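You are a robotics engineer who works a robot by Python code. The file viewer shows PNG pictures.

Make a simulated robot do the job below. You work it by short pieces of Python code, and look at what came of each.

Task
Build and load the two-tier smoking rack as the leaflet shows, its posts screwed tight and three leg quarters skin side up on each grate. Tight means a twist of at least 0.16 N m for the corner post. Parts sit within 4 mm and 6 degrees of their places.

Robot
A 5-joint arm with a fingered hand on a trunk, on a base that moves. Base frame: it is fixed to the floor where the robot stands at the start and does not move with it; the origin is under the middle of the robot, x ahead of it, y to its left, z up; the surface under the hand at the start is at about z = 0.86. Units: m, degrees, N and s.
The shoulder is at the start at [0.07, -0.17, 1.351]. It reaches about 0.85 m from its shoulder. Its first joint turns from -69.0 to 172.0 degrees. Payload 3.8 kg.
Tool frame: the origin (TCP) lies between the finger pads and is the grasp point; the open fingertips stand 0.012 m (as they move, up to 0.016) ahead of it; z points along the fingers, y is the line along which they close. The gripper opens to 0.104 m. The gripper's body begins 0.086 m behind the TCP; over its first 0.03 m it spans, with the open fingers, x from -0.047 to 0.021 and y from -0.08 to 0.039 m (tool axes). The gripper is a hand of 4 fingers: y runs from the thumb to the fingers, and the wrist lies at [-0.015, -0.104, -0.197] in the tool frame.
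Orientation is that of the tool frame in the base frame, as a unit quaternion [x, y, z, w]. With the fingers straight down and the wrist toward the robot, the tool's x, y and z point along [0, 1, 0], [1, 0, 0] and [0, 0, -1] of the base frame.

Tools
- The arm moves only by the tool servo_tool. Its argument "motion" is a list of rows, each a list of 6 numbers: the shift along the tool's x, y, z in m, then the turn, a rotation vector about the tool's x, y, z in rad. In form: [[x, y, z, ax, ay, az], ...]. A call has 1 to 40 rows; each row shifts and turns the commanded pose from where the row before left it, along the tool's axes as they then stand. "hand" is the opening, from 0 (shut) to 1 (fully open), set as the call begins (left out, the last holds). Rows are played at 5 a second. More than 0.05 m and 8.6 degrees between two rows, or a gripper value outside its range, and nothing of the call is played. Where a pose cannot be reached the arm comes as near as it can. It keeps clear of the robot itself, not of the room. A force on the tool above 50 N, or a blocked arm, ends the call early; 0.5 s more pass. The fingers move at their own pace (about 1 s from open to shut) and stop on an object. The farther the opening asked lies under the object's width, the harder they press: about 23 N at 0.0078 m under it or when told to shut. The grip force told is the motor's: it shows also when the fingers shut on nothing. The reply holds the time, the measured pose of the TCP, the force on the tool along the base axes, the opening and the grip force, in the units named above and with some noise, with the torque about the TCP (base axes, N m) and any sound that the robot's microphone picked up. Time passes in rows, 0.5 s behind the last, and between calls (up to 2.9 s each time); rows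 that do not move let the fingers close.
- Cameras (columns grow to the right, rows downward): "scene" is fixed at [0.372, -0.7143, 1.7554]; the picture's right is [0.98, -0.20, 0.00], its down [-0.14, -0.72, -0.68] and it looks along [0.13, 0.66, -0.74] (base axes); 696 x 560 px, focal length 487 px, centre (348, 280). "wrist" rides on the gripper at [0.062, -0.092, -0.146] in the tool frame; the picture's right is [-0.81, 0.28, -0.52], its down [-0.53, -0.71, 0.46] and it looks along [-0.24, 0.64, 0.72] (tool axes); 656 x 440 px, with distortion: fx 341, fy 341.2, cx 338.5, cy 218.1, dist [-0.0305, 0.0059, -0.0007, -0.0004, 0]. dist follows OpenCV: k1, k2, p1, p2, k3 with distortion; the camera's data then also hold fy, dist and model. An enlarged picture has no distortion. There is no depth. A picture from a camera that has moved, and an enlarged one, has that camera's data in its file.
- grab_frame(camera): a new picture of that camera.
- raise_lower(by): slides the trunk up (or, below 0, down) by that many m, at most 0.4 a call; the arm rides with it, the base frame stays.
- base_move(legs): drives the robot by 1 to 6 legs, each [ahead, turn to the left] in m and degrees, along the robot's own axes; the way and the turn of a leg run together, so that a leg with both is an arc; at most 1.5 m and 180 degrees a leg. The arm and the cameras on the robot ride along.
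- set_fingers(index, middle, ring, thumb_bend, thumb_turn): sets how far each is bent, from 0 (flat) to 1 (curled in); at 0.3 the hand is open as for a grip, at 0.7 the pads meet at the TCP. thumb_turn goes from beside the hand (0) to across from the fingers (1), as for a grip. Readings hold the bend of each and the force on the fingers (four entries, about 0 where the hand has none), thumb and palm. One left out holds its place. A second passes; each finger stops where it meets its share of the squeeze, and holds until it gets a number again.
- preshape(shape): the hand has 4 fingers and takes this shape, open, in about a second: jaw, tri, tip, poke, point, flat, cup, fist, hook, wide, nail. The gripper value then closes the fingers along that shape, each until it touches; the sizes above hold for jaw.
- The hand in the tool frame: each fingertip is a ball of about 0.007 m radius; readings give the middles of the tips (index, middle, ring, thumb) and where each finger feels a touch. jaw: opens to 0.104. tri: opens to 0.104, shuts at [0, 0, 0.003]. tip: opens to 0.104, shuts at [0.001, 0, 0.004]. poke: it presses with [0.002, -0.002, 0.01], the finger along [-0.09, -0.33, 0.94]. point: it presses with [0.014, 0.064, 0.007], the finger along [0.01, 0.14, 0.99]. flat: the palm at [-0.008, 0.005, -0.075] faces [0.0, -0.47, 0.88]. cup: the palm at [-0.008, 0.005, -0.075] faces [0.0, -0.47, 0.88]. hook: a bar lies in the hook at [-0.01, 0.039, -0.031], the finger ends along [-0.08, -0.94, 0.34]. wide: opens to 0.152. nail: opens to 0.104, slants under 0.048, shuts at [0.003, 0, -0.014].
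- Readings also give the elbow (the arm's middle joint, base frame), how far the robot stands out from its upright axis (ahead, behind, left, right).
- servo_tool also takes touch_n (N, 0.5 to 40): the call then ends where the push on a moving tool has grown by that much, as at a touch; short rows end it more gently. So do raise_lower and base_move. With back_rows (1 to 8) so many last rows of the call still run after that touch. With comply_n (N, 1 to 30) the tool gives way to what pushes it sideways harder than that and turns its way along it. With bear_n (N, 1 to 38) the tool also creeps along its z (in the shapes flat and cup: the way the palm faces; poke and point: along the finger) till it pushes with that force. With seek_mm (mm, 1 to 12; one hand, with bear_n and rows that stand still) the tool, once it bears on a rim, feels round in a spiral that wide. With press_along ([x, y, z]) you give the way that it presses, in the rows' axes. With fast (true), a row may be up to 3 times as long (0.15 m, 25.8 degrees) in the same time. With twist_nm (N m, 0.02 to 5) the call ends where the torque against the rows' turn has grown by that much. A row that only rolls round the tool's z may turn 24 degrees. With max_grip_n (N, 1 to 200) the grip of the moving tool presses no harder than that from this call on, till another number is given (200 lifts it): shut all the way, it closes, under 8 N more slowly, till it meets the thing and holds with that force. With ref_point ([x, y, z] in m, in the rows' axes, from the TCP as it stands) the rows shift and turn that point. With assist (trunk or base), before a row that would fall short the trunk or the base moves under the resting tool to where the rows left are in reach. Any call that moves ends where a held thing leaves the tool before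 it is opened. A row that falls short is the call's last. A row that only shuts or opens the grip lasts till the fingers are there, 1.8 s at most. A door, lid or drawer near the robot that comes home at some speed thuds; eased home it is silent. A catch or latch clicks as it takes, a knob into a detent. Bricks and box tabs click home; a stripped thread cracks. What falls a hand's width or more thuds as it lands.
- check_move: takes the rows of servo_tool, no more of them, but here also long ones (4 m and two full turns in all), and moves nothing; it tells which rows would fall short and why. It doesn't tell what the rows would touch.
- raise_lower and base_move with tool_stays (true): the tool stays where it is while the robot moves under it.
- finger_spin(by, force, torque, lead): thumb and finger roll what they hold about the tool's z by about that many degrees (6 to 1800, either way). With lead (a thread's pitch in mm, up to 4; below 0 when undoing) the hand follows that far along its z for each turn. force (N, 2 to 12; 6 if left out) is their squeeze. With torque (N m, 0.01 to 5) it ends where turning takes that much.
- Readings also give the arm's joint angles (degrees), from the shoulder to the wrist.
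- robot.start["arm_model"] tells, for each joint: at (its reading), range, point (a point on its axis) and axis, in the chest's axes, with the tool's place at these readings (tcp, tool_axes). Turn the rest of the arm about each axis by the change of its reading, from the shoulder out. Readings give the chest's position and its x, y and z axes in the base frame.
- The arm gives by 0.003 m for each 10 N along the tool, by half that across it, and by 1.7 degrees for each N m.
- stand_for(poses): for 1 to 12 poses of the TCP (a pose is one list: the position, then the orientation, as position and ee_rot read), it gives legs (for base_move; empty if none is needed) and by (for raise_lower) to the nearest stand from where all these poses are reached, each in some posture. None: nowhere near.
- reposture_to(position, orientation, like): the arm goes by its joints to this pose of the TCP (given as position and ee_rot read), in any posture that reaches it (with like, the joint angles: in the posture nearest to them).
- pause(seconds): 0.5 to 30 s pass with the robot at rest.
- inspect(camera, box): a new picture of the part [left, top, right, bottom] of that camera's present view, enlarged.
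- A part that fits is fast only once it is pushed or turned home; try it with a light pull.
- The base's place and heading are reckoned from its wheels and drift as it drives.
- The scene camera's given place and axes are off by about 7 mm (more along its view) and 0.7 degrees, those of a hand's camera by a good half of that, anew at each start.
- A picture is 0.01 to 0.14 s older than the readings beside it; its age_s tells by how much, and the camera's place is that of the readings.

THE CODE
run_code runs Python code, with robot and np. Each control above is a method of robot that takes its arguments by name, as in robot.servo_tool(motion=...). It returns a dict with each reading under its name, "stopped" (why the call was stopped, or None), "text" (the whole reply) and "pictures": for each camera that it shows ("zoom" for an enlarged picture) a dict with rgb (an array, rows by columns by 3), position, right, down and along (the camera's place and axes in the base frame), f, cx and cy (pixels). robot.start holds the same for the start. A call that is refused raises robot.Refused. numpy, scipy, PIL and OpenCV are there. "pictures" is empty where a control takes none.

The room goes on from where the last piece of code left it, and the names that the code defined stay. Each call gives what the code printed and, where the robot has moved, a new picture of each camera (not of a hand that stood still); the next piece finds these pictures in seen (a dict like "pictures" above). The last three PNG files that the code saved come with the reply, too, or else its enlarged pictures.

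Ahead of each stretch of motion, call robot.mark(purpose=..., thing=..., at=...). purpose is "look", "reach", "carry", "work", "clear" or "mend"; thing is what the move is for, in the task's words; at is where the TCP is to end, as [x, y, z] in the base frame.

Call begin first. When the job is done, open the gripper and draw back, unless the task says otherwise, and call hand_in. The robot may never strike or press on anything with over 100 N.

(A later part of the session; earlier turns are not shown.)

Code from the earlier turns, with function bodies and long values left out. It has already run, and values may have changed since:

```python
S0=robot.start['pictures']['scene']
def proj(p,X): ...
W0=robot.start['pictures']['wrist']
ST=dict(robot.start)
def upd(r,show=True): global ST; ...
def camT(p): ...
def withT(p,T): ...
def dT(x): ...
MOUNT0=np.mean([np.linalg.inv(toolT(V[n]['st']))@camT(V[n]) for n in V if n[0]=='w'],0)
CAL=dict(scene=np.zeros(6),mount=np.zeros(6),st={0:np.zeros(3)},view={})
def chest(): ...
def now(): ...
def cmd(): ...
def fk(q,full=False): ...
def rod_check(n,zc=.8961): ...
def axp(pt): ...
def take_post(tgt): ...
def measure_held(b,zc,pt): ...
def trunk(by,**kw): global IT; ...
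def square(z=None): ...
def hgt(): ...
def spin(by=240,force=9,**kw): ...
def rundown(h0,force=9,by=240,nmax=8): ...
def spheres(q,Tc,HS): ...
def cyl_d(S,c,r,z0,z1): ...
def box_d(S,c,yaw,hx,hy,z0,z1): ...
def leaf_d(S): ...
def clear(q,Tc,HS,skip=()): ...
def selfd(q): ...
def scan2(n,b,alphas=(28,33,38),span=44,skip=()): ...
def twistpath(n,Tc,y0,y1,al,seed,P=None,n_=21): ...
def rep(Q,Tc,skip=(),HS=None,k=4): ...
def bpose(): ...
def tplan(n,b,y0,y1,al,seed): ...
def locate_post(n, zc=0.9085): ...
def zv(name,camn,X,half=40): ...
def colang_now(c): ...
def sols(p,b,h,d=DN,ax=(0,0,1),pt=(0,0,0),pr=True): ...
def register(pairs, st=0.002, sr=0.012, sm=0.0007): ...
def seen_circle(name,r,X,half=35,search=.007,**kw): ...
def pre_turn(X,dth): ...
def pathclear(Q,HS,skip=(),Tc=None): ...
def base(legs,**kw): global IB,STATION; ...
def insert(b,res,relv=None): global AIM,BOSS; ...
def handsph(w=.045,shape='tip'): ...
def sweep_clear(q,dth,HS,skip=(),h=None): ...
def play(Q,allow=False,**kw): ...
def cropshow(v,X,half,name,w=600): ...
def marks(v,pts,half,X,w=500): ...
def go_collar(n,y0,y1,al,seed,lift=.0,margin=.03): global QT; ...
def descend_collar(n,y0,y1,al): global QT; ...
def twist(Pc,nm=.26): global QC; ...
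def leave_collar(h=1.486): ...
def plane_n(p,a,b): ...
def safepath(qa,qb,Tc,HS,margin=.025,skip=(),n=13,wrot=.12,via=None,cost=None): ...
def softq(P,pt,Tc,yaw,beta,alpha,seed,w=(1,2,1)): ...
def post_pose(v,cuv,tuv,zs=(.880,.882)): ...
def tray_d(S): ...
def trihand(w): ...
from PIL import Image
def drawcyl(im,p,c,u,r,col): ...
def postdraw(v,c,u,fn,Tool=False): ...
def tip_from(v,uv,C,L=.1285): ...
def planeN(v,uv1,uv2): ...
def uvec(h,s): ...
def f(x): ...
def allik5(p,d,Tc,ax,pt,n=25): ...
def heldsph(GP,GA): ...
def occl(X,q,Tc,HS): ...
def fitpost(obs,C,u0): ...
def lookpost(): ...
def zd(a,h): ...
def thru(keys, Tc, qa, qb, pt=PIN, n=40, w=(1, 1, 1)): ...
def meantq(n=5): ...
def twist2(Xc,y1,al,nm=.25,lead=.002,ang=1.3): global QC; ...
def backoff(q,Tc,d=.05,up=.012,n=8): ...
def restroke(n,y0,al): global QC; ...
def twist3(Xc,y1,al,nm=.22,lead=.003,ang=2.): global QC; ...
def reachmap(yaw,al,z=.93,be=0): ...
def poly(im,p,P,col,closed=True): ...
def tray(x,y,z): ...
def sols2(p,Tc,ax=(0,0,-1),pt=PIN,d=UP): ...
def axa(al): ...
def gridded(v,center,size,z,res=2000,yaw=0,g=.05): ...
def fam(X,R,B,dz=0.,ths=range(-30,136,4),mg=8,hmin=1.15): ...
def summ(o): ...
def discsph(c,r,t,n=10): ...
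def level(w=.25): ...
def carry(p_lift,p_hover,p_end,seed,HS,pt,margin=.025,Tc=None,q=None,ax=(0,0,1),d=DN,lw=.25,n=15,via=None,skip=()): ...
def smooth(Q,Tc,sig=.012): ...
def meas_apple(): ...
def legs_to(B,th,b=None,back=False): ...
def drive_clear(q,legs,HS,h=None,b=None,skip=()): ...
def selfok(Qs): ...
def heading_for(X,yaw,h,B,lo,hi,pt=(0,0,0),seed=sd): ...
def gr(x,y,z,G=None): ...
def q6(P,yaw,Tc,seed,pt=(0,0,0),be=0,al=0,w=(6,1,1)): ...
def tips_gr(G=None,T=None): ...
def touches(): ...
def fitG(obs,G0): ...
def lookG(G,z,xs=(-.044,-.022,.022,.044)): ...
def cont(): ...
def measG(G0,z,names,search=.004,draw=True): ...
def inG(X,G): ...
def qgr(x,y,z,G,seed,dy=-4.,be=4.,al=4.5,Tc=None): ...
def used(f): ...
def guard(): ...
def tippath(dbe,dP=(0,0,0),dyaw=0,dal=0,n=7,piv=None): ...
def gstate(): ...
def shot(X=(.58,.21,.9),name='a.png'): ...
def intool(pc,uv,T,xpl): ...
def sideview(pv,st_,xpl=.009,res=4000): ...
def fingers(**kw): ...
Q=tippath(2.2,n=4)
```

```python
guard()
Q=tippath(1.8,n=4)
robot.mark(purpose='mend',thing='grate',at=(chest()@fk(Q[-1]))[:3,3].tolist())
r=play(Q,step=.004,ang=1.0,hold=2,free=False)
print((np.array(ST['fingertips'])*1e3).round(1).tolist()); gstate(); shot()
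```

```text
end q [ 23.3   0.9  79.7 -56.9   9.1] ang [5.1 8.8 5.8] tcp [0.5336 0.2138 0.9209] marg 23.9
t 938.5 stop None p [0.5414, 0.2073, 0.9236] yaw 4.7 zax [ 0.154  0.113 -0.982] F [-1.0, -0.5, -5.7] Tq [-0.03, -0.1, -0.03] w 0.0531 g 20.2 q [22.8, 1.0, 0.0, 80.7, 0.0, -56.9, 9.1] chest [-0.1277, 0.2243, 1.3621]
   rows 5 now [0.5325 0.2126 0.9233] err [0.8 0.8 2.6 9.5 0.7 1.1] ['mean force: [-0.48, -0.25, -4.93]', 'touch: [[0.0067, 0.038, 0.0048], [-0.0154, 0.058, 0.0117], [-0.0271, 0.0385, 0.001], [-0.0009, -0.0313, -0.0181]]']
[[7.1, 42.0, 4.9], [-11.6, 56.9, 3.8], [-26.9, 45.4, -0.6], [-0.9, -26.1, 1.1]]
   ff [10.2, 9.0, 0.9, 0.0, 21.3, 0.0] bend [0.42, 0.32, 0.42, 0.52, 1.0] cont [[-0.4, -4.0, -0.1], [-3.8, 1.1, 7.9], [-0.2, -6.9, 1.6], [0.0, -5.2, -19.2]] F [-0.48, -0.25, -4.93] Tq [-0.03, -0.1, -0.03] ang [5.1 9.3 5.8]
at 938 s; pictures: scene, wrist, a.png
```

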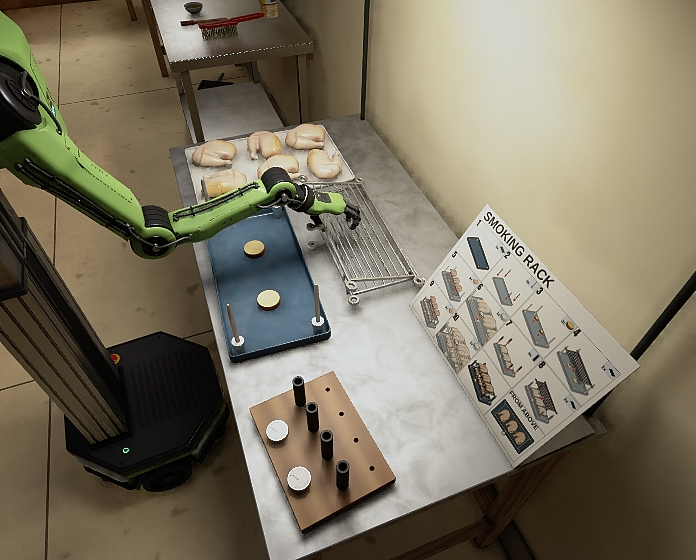

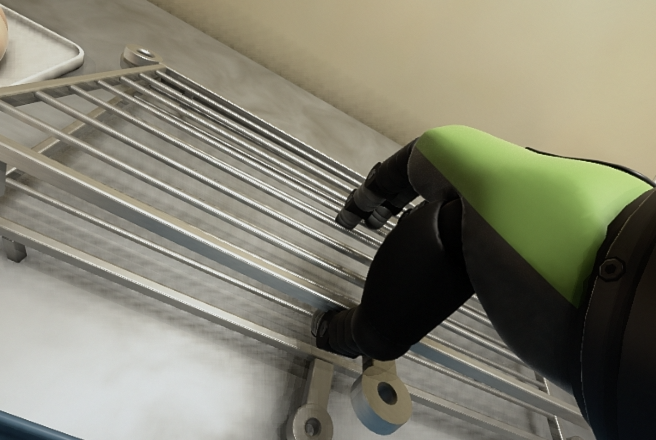

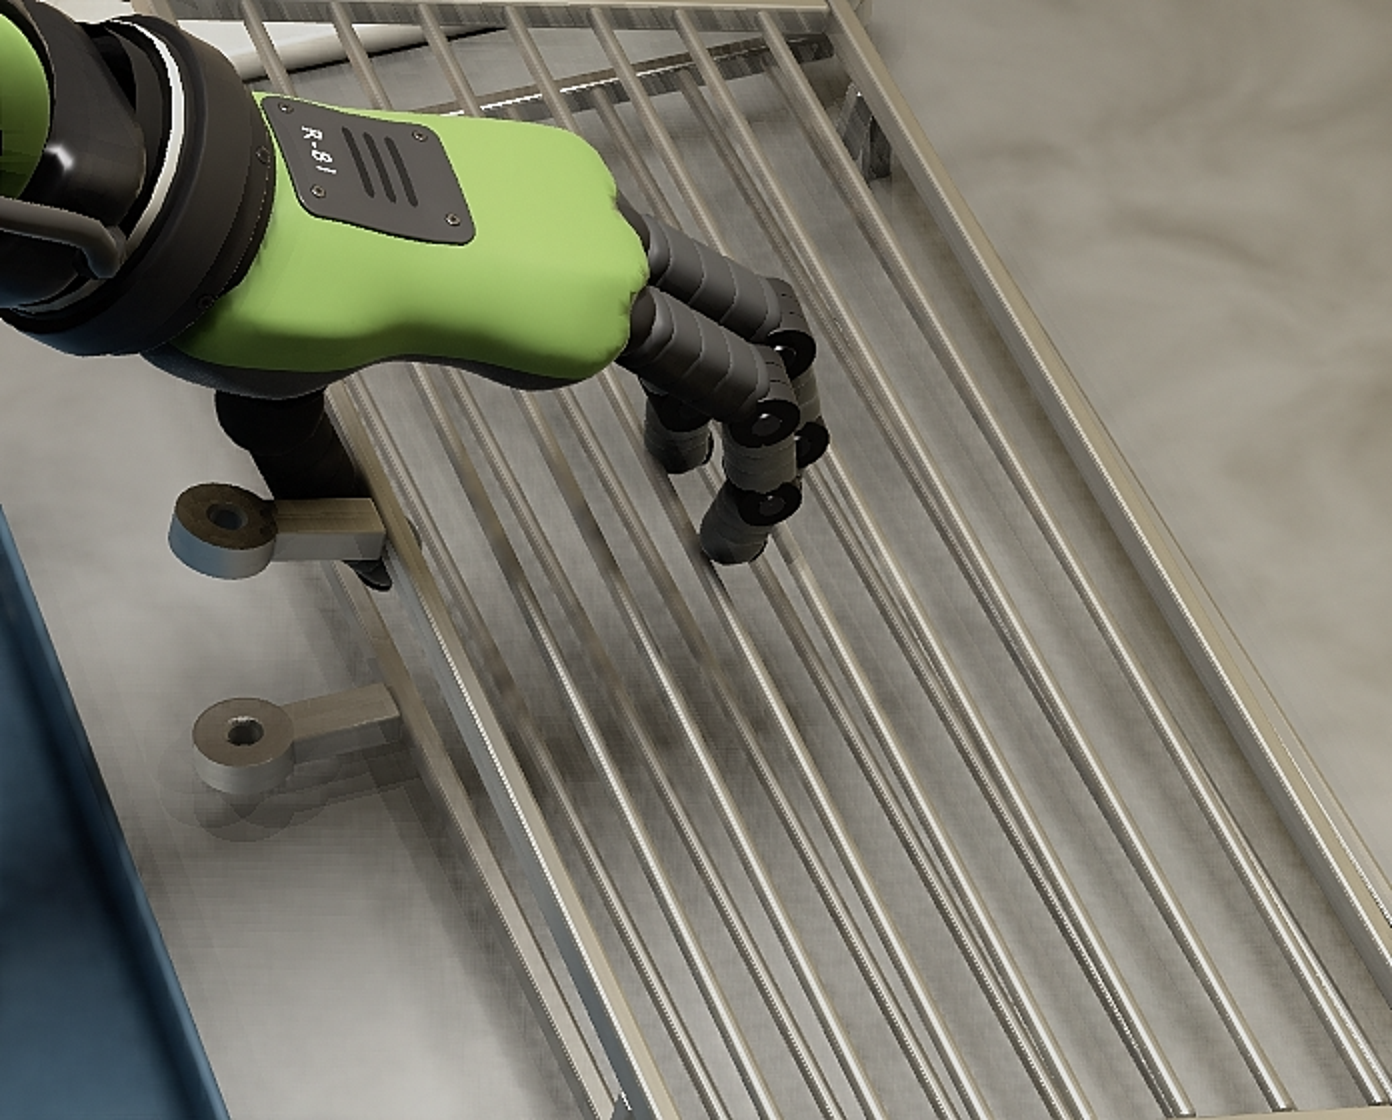

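```python
guard()
Q=tippath(1.6,n=3)
robot.mark(purpose='mend',thing='grate',at=(chest()@fk(Q[-1]))[:3,3].tolist())
r=play(Q,step=.004,ang=1.0,hold=2,free=False)
print((np.array(ST['fingertips'])*1e3).round(1).tolist()); gstate(); shot()
```

```text
end q [ 22.4   0.9  80.4 -55.2   9.1] ang [ 5.1 10.3  6. ] tcp [0.534  0.2139 0.9216] marg 23.9
t 939.6 stop None p [0.5406, 0.2063, 0.9287] yaw 4.9 zax [ 0.208  0.123 -0.97 ] F [-5.3, -2.1, -0.2] Tq [0.1, -0.82, 0.0] w 0.0459 g 14.6 q [21.2, 1.0, 0.0, 82.5, 0.0, -53.8, 8.8] chest [-0.1287, 0.2232, 1.3621]
   rows 5 now [0.5336 0.2129 0.9281] err [ 0.3 -1.   6.5 39.   0.   8.3] ['mean force: [-4.6, -0.9, 1.13]', 'touch: [[0.0058, 0.0365, 0.0088], [-0.0118, 0.0405, 0.0087], [-0.0278, 0.0385, 0.0046], [0.0, -0.0264, -0.0175]]']
[[6.5, 39.4, 5.2], [-10.5, 45.2, 5.4], [-27.9, 40.9, 1.1], [-0.3, -20.9, 0.9]]
   ff [8.9, 1.9, 1.5, 0.1, 16.9, 0.0] bend [0.44, 0.41, 0.44, 0.55, 1.0] cont [[-0.7, -2.9, 3.6], [-1.3, -4.7, 3.3], [0.1, -2.4, 3.5], [0.3, -5.5, -18.4]] F [-4.6, -0.9, 1.13] Tq [0.1, -0.82, 0.0] ang [ 5.4 12.6  5.9]
at 940 s; pictures: scene, wrist, a.png
```

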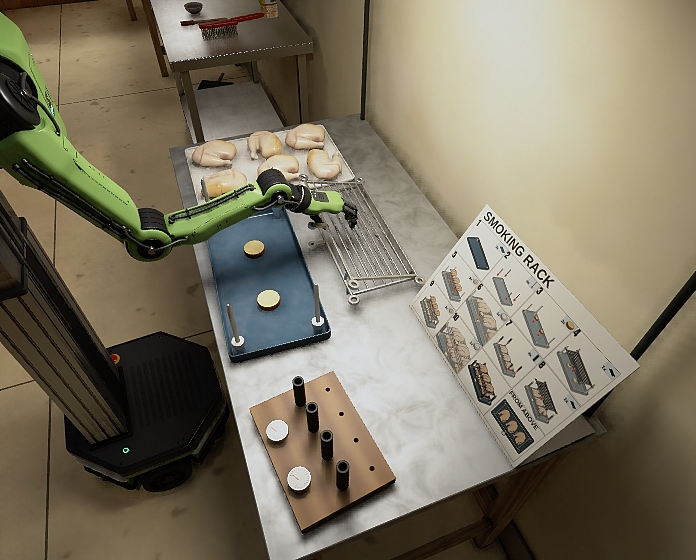

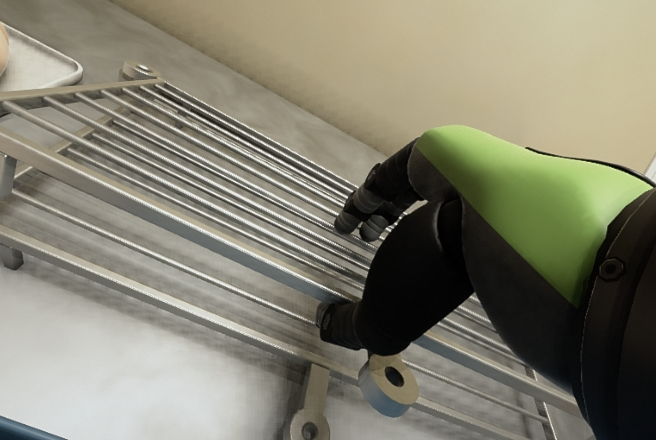

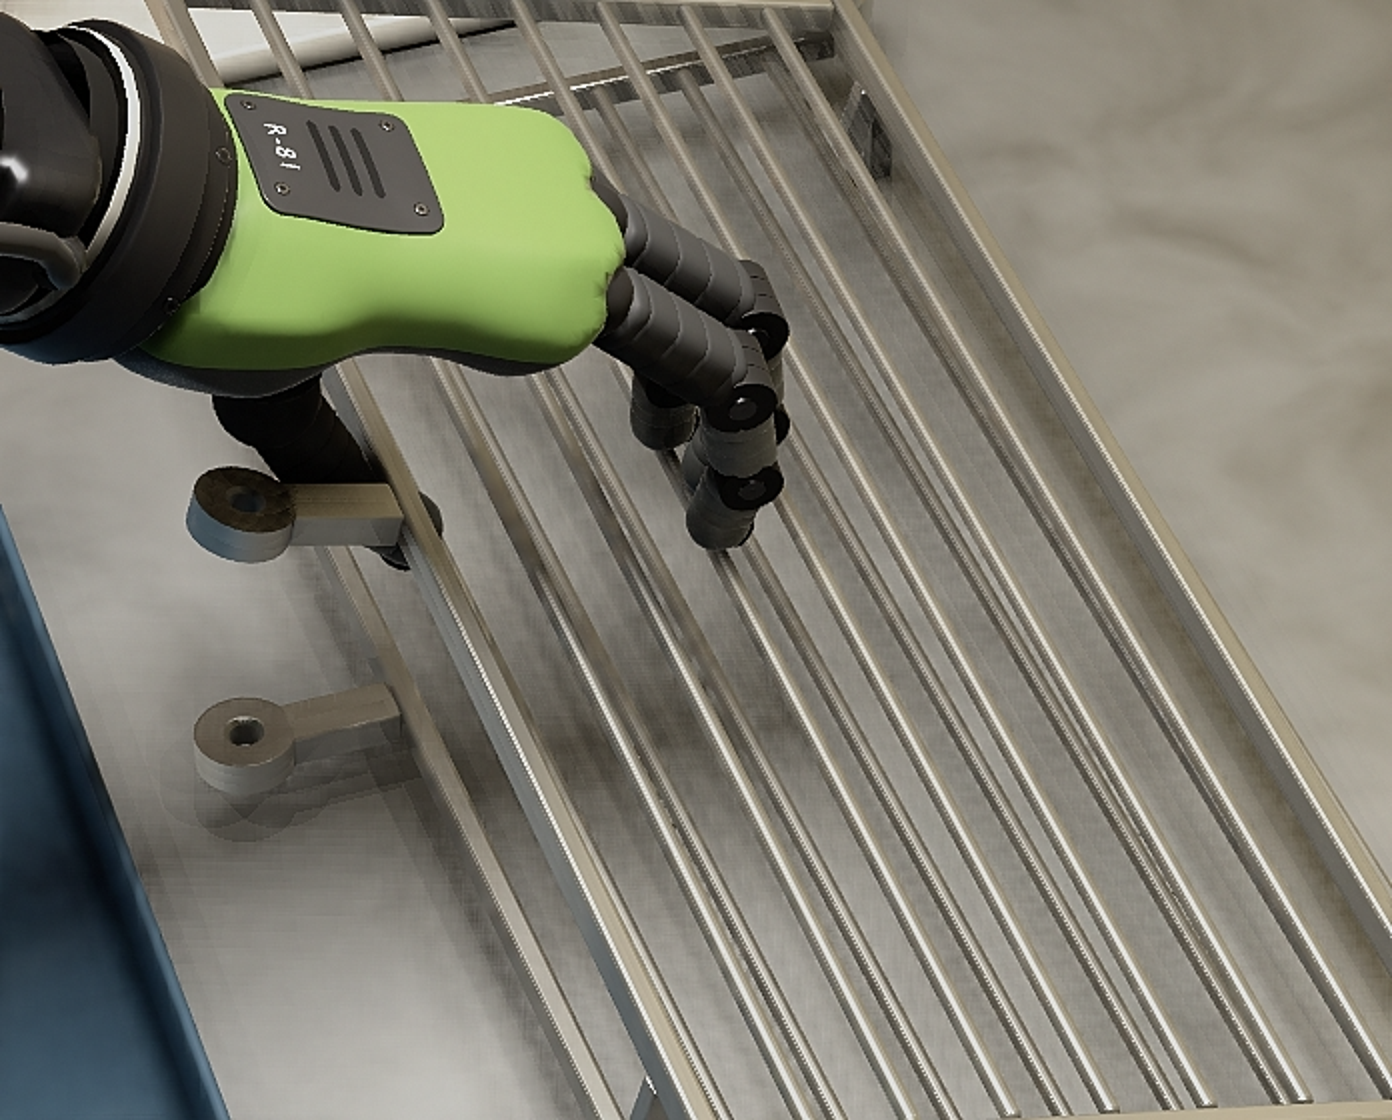

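```python
guard()
robot.mark(purpose='mend',thing='grate',at=now()[:3,3].tolist())
r=fingers(index=.39,middle=.39,ring=.405)
shot()
```

```text
t 941.5 None tips [[6.2, 46.0, 4.8], [-10.9, 46.0, 5.0], [-26.8, 47.1, 0.2], [-2.3, -25.8, 1.3]] F [0.4, -0.5, -0.4]
   ff [0.2, 2.6, 0.2, 0.0, 5.8, 0.0] bend [0.39, 0.4, 0.4, 0.52, 1.0] cont [None, [-0.5, -4.9, 0.0], None, [1.8, -2.3, -16.2]] F [-1.84, -0.93, -1.13] Tq [0.02, -0.22, 0.02] ang [ 5.4 10.5  5.9]
at 942 s; pictures: scene, wrist, a.png
```

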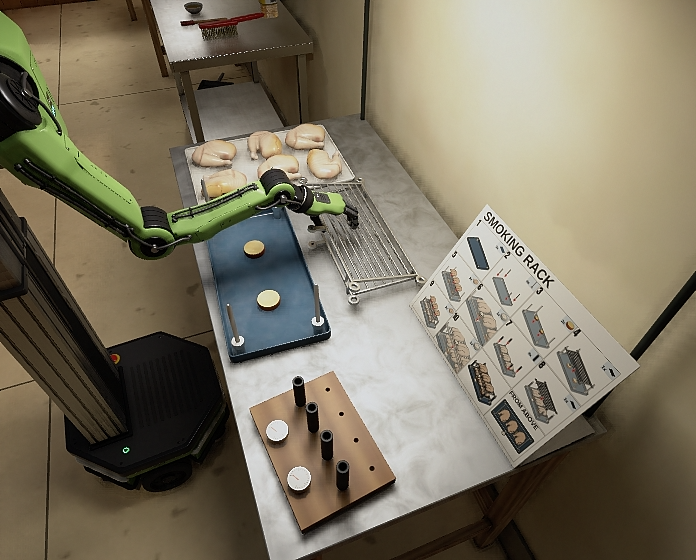

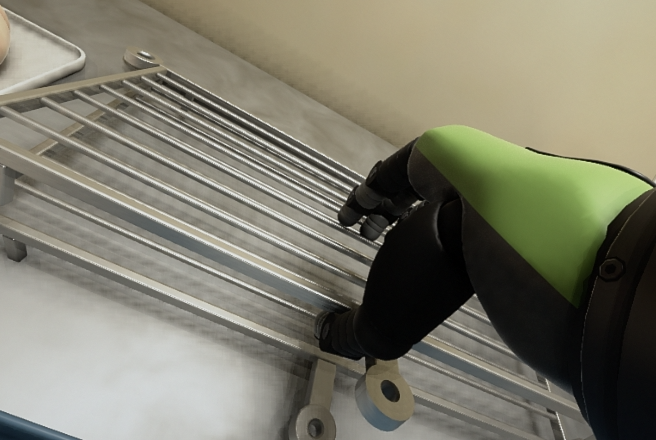

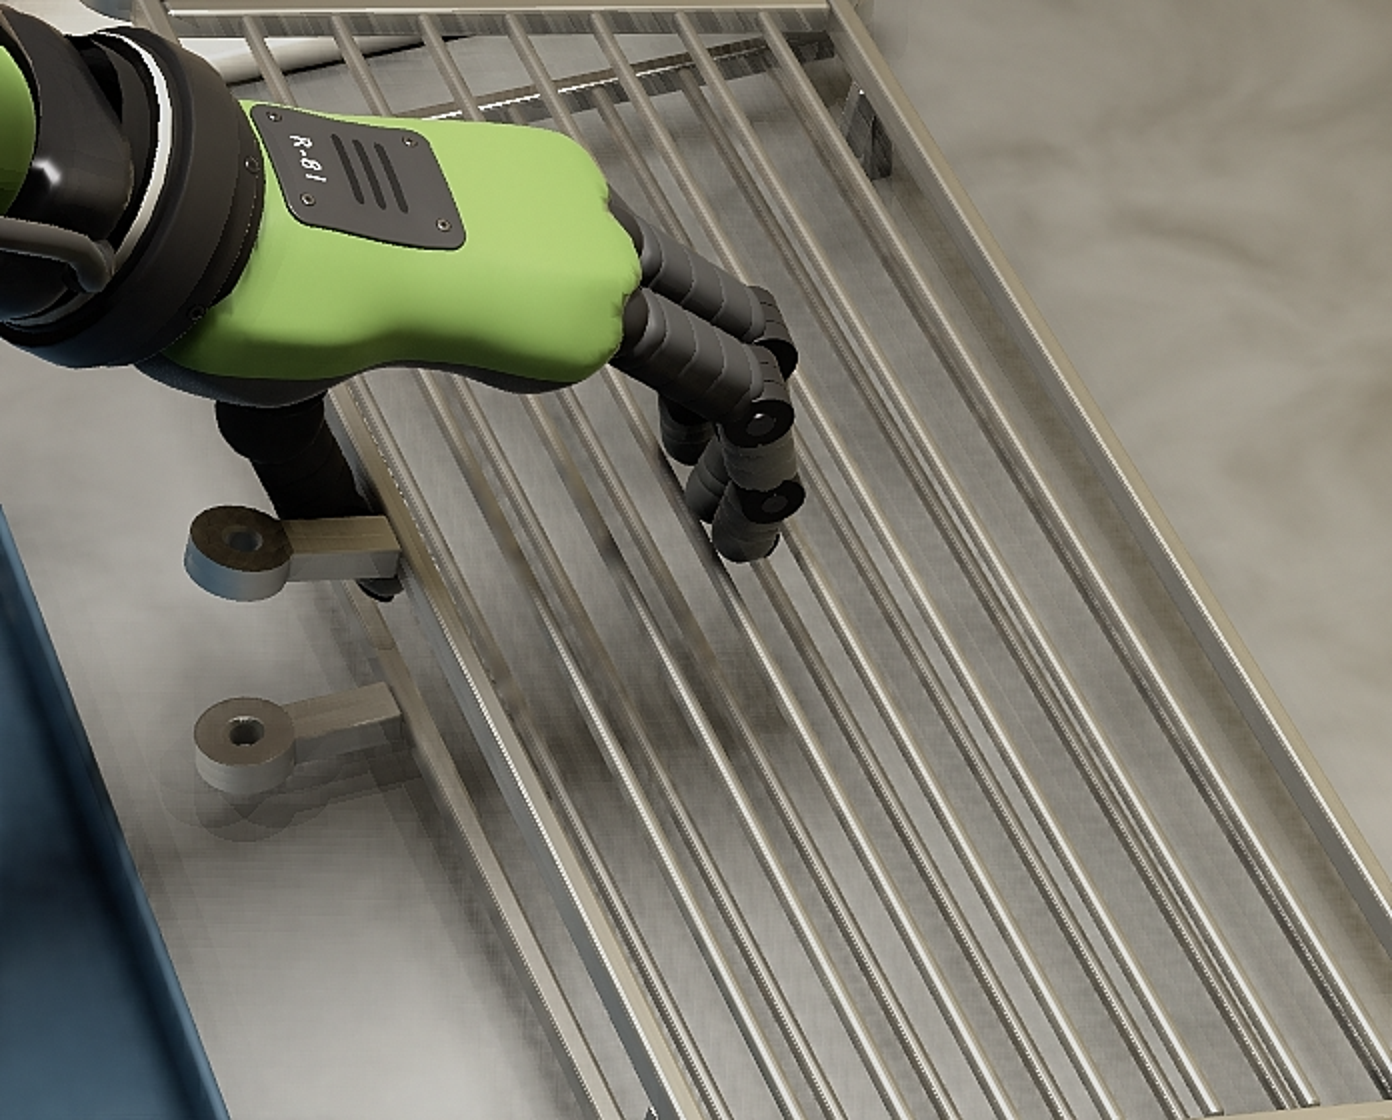

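```python
m_=meantq(3); gstate()
def zshot(X,hw=25,name='a.png',gam=.7,camn='scene',size=(1044,840)):
    if camn=='scene': u_,v_=proj(withT(S0,camT(S0)@dT(CAL['scene'])),np.array(X))[0]; Wd,Hd=696,560
    else: u_,v_=proj(withT(W0,now()@MOUNT0@dT(CAL['mount'])),np.array(X))[0]; Wd,Hd=656,440
    hh=hw*Hd/Wd; l=int(np.clip(u_-hw,0,Wd-2*hw)); t=int(np.clip(v_-hh,0,Hd-2*hh))
    z=robot.inspect(camera=camn,box=[l,t,l+int(2*hw),t+int(2*hh)])['pictures']['zoom']
    im=Image.fromarray(np.clip((z['rgb']/255.)**gam*255,0,255).astype(np.uint8)); im=im.resize((size[0],int(size[0]*im.height/im.width)),Image.BICUBIC)
    if name: im.save(name)
    return im
Gl=(0.595,0.209,9.6)
zshot(gr(.03,-.19,.89,Gl),50,'a.png',size=(1392,0)); zshot(gr(.07,.16,.89,Gl),22,'b.png'); zshot(gr(.075,.16,.89,Gl),50,'c.png',camn='wrist')
```

```text
943.0 [-0.1   -0.867 -0.133  0.017 -0.197  0.04 ] [0.356 0.499 0.262 0.039 0.021 0.022] ['mean force: [-0.43, -1.39, 0.29]', 'touch: [-, [-0.0108, 0.0413, 0.005], -, [-0.0008, -0.0276, -0.0148]]']
   ff [0.1, 2.6, 0.2, 0.1, 5.9, 0.0] bend [0.39, 0.4, 0.4, 0.52, 1.0] cont [None, [0.1, -4.7, 0.0], None, [1.5, -1.8, -16.1]] F [-0.43, -1.39, 0.29] Tq [-0.02, -0.17, 0.06] ang [ 5.4 10.5  5.9]
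at 943 s; pictures: scene, wrist, a.png, b.png, c.png
```

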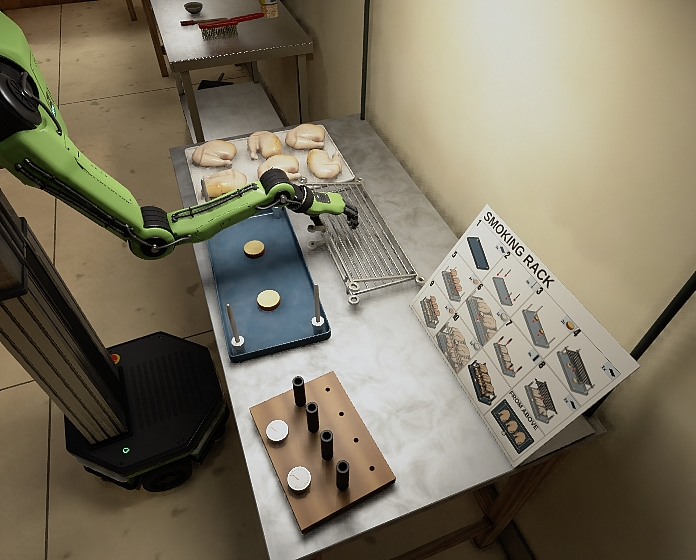

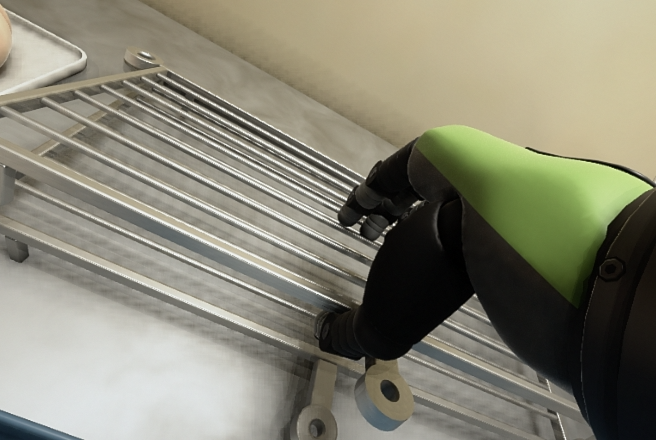

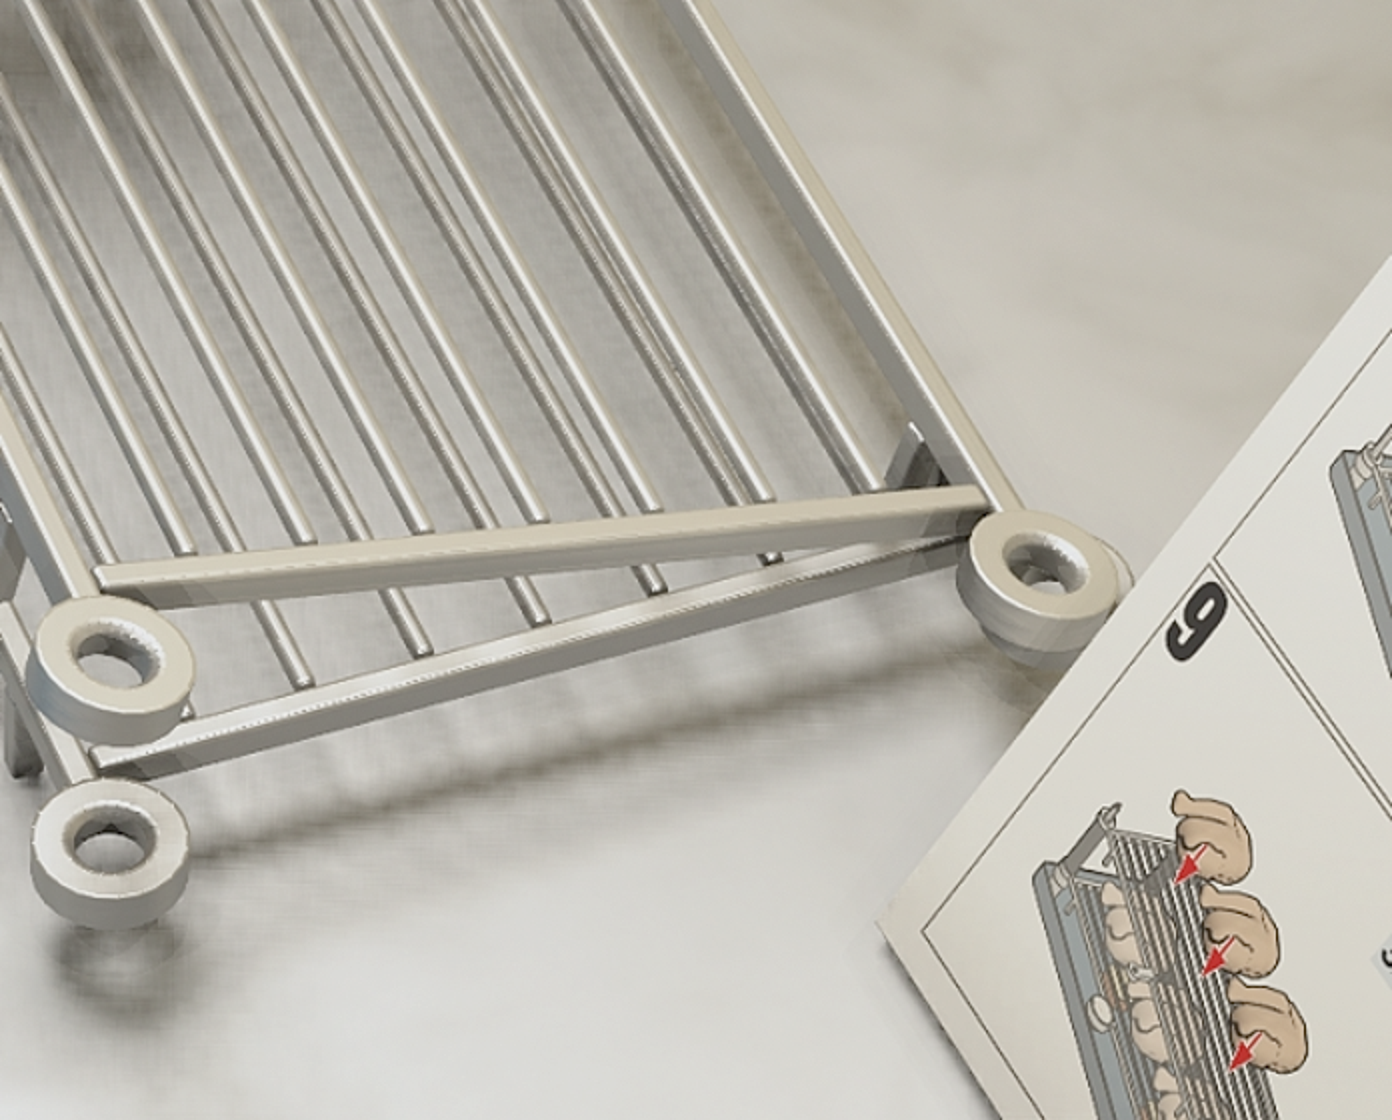

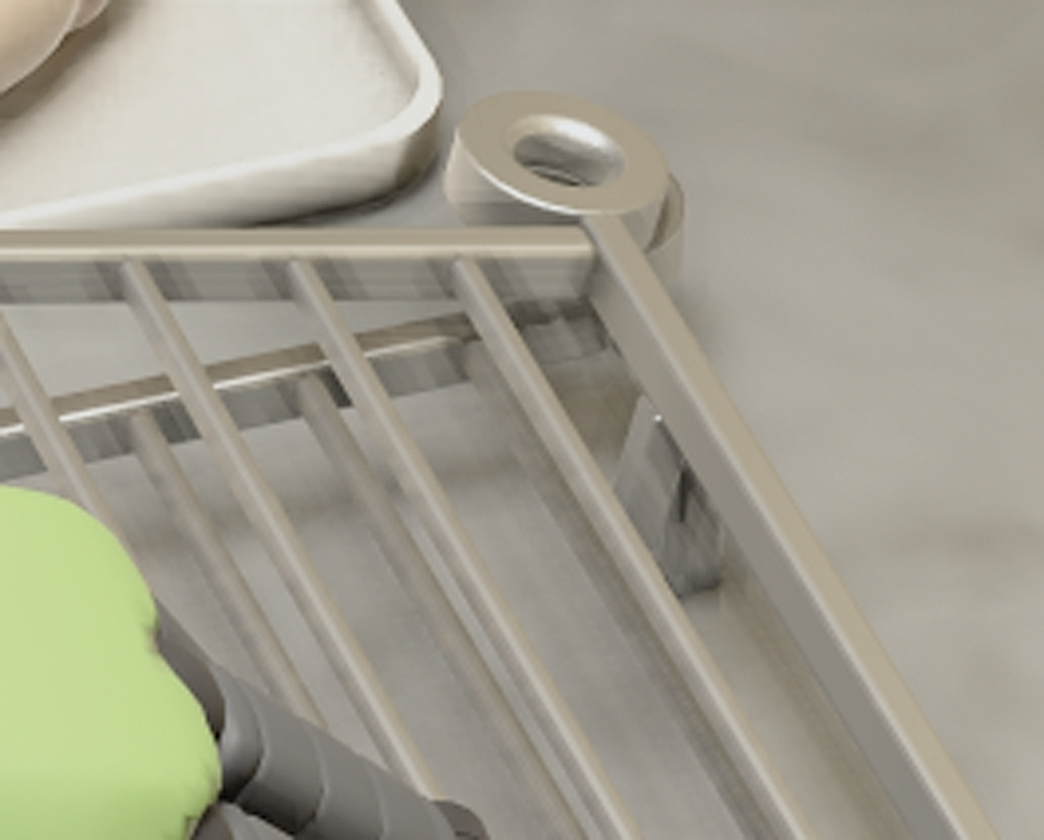

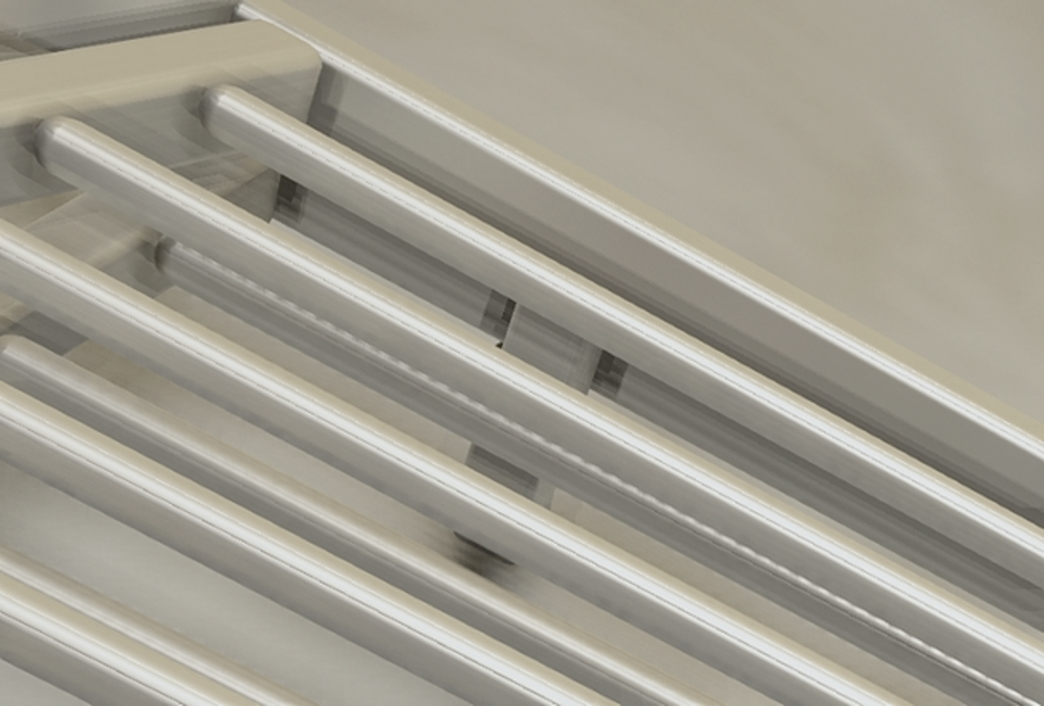

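```python
guard()
Q=tippath(-13,n=9)
robot.mark(purpose='mend',thing='grate',at=(chest()@fk(Q[-1]))[:3,3].tolist())
r=play(Q,step=.004,ang=1.8,hold=2,free=False,touch_n=6)
print((np.array(ST['fingertips'])*1e3).round(1).tolist()); gstate(); shot()
```

```text
end q [ 29.9   0.8  72.7 -67.8   9. ] ang [ 5.1 -2.4  4.4] tcp [0.5301 0.213  0.916 ] marg 23.8
t 945.7 stop None p [0.5367, 0.2076, 0.917] yaw 5.0 zax [-0.048  0.074 -0.996] F [0.6, 0.3, -0.3] Tq [0.07, -0.16, 0.07] w 0.0627 g 8.4 q [29.5, 0.7, 0.0, 73.6, 0.0, -68.2, 8.8] chest [-0.127, 0.2245, 1.3616]
   rows 11 now [0.528  0.2143 0.9174] err [-1.6  2.   1.2  1.9 -0.6  4.1] ['mean force: [-1.05, 0.13, 0.04]', 'touch: [[0.007, 0.0436, -0.0047], [-0.0111, 0.062, -0.0023], [-0.0278, 0.0451, -0.003], [-0.0011, -0.0276, -0.0091]]']
[[7.7, 48.3, 5.5], [-10.7, 49.0, 5.4], [-27.6, 49.3, -0.5], [-1.8, -28.5, 1.7]]
   ff [4.3, 1.1, 3.3, 0.0, 7.6, 0.1] bend [0.38, 0.37, 0.38, 0.51, 1.0] cont [[-0.7, -4.7, -10.2], [-0.4, 13.0, -7.7], [-0.2, -4.2, -2.5], [0.7, 0.9, -10.8]] F [-1.05, 0.13, 0.04] Tq [0.07, -0.16, 0.07] ang [ 5.3 -2.3  4.4]
at 946 s; pictures: scene, wrist, a.png
```

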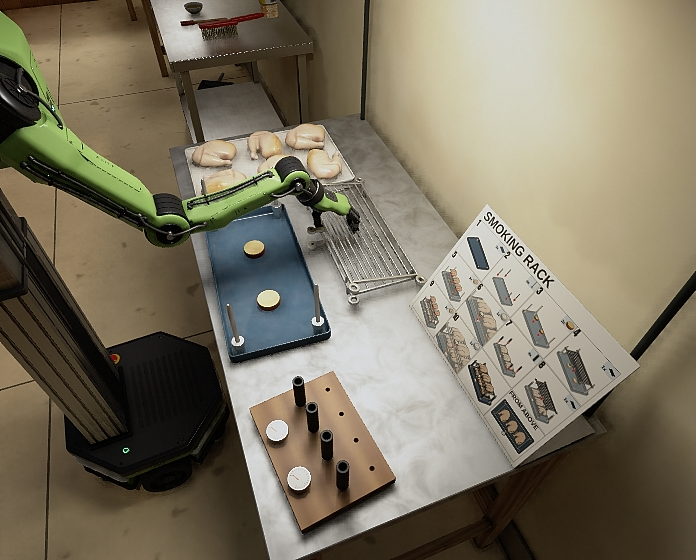

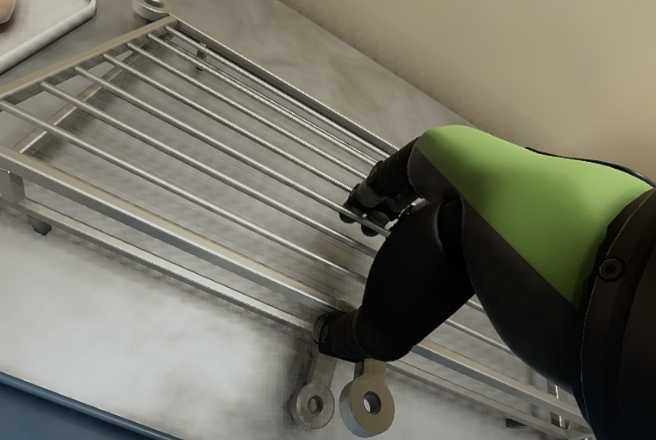

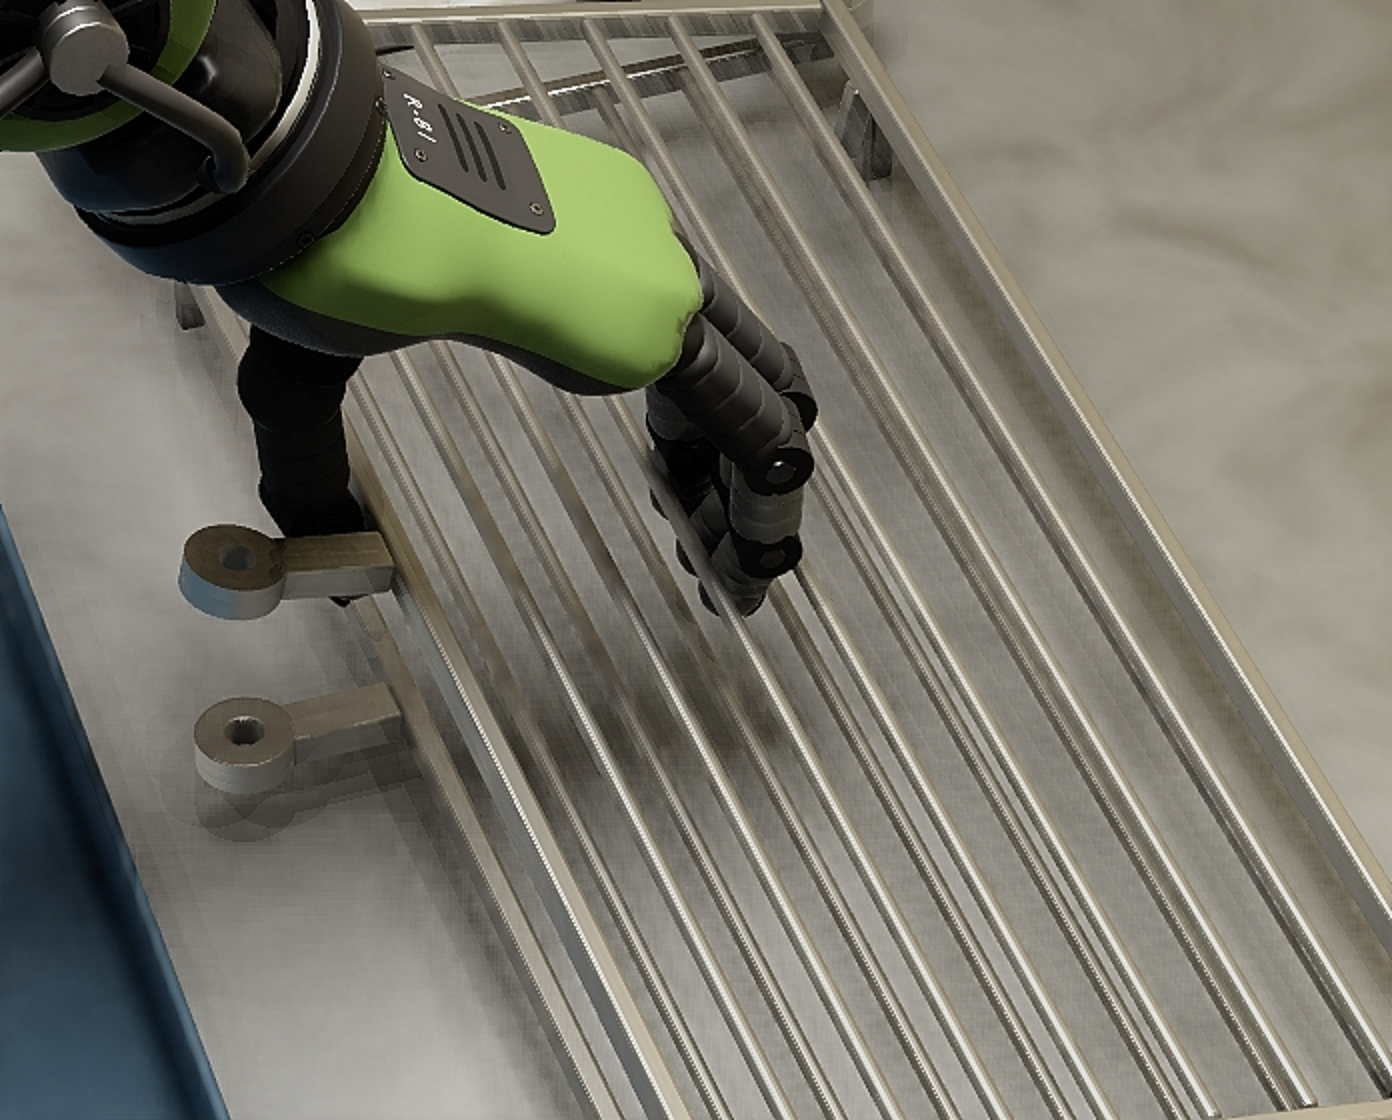

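```python
guard()
r=fingers(index=.85,middle=.85,ring=.85)
c_=cont()
if c_[3] is not None and c_[3][2]<-5:
    Q=tippath(-8,n=6,piv=np.array([0,-.028,-.010]))
    robot.mark(purpose='mend',thing='grate',at=(chest()@fk(Q[-1]))[:3,3].tolist())
    r=play(Q,step=.004,ang=1.8,hold=2,free=False,touch_n=8)
    print((np.array(ST['fingertips'])*1e3).round(1).tolist()); gstate()
shot()
```

```text
t 947.5 None tips [[5.8, 43.8, 5.2], [-11.0, 40.6, 4.0], [-28.2, 44.8, 1.2], [-2.1, -31.7, 1.9]] F [-0.3, 0.6, -0.7]
   ff [2.9, 3.4, 4.9, 0.0, 10.1, 0.0] bend [0.41, 0.44, 0.42, 0.5, 1.0] cont [[1.3, -3.6, -8.5], [0.0, -0.7, -7.7], [1.4, -3.2, -5.4], [1.3, 0.0, -11.3]] F [0.15, 0.9, 0.24] Tq [0.06, -0.06, 0.11] ang [ 5.3 -2.5  4.3]
end q [ 35.3   0.8  64.9 -73.4   8.7] ang [  5.1 -10.3   3.3] tcp [0.5284 0.2127 0.9122] marg 23.8
t 949.5 stop None p [0.5346, 0.2083, 0.9143] yaw 5.3 zax [-0.183  0.039 -0.982] F [-0.5, 0.7, 0.0] Tq [0.04, -0.16, 0.12] w 0.0598 g 10.6 q [34.9, 0.8, 0.0, 66.1, 0.0, -74.1, 8.3] chest [-0.1269, 0.2246, 1.3616]
   rows 8 now [0.5264 0.2121 0.9143] err [0.3 2.4 1.7 0.9 4.1 5.7] ['mean force: [-0.15, 0.64, -0.14]', 'touch: [[0.0085, 0.0411, -0.0135], [-0.0114, 0.0423, -0.0108], [-0.0287, 0.0419, -0.0121], [-0.0016, -0.0304, -0.0088]]']
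[[7.5, 43.3, 4.2], [-10.8, 35.0, 3.7], [-29.5, 38.9, 1.3], [-2.0, -31.0, 2.6]]
   ff [3.6, 1.2, 5.7, 0.0, 10.7, 0.0] bend [0.42, 0.49, 0.45, 0.5, 1.0] cont [[1.0, -2.2, -17.7], [-0.6, 7.3, -14.5], [0.8, 3.0, -13.4], [0.4, 0.6, -11.4]] F [-0.15, 0.64, -0.14] Tq [0.04, -0.16, 0.12] ang [  5.4 -10.2   3.2]
at 950 s; pictures: scene, wrist, a.png
```

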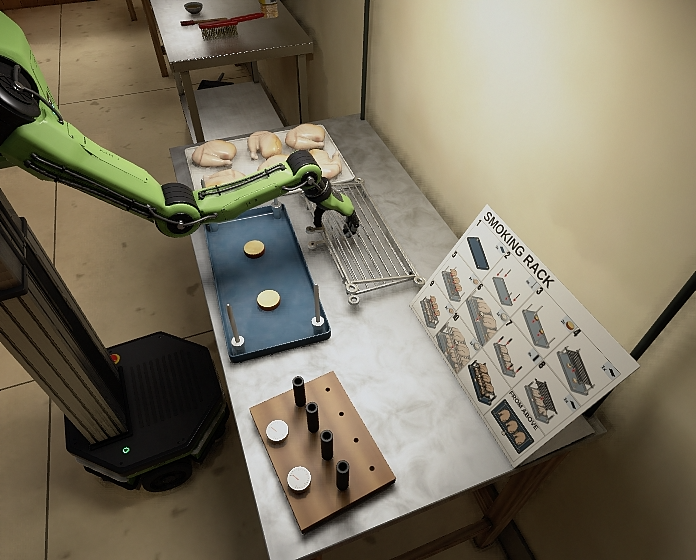

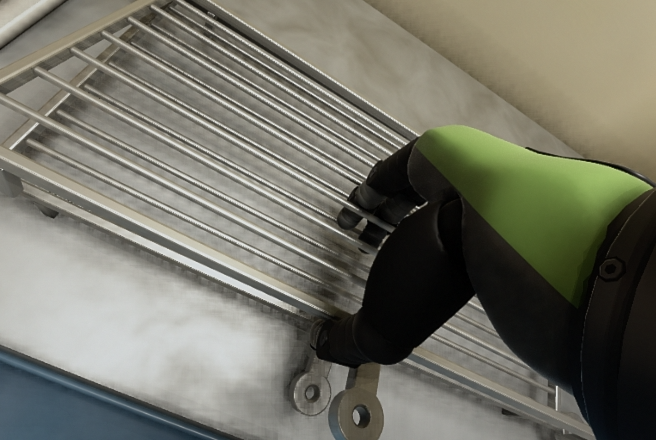

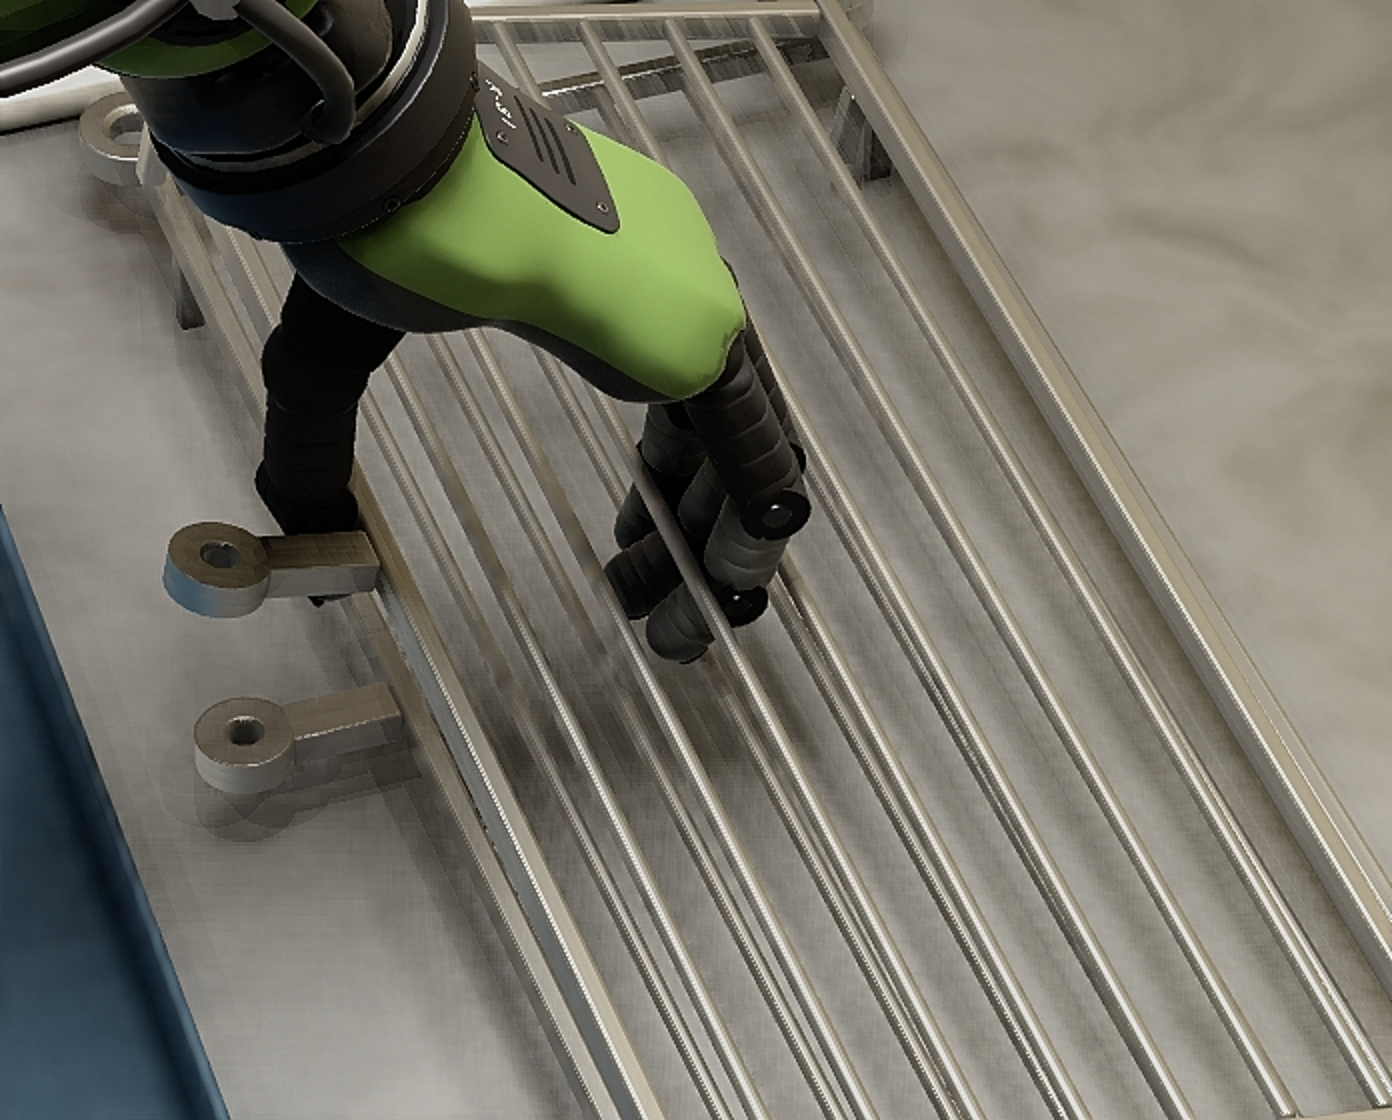

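```python
guard()
r=fingers(index=.85,middle=.85,ring=.85,thumb_bend=.75)
PR=np.array([0,-.028,-.012])
Q=tippath(5,n=5)
robot.mark(purpose='carry',thing='grate',at=(chest()@fk(Q[-1]))[:3,3].tolist())
r=play(Q,step=.004,ang=1.3,hold=3,free=False)
print((np.array(ST['fingertips'])*1e3).round(1).tolist()); gstate()
shot()
```

```text
t 951.0 None tips [[6.2, 38.9, 4.3], [-10.4, 32.4, 5.8], [-28.8, 37.1, 1.3], [-1.8, -34.9, 4.1]] F [0.0, 0.0, -0.8]
   ff [5.8, 2.5, 8.6, 0.0, 14.1, 0.0] bend [0.45, 0.5, 0.48, 0.43, 1.0] cont [[1.4, -0.3, -16.6], [-1.1, 6.3, -15.5], [-1.1, 2.3, -12.5], [0.5, 2.2, -10.1]] F [0.42, -0.26, -0.83] Tq [0.18, 0.26, 0.19] ang [  5.3 -10.7   3.4]
end q [ 31.9   0.8  70.  -70.1   8.9] ang [ 5.1 -5.4  4. ] tcp [0.5297 0.2129 0.9144] marg 23.8
t 952.7 stop None p [0.5365, 0.2087, 0.9148] yaw 4.9 zax [-0.117  0.062 -0.991] F [0.0, 0.4, -3.5] Tq [0.12, 0.54, 0.19] w 0.0591 g 15.5 q [32.1, 0.6, 0.0, 70.1, 0.0, -71.3, 8.8] chest [-0.1261, 0.2232, 1.3622]
   rows 8 now [0.5268 0.2151 0.9154] err [ -2.4   2.8   0.5 -16.1  -0.4   2.1] ['mean force: [0.86, 0.21, -3.56]', 'touch: [[0.0077, 0.0397, -0.0121], [-0.0112, 0.0388, -0.0084], [-0.0299, 0.0402, -0.011], [-0.0011, -0.0323, -0.0081]]']
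[[6.2, 38.9, 4.3], [-10.4, 32.4, 5.8], [-28.2, 36.7, 0.7], [-1.4, -33.7, 4.2]]
   ff [6.6, 2.8, 9.2, 0.0, 13.1, 0.0] bend [0.45, 0.49, 0.47, 0.43, 1.0] cont [[1.5, 0.8, -16.4], [-0.8, 6.4, -14.2], [-1.7, 3.5, -11.7], [0.3, 1.4, -12.3]] F [0.86, 0.21, -3.56] Tq [0.12, 0.54, 0.19] ang [ 5.3 -6.3  4. ]
at 953 s; pictures: scene, wrist, a.png
```

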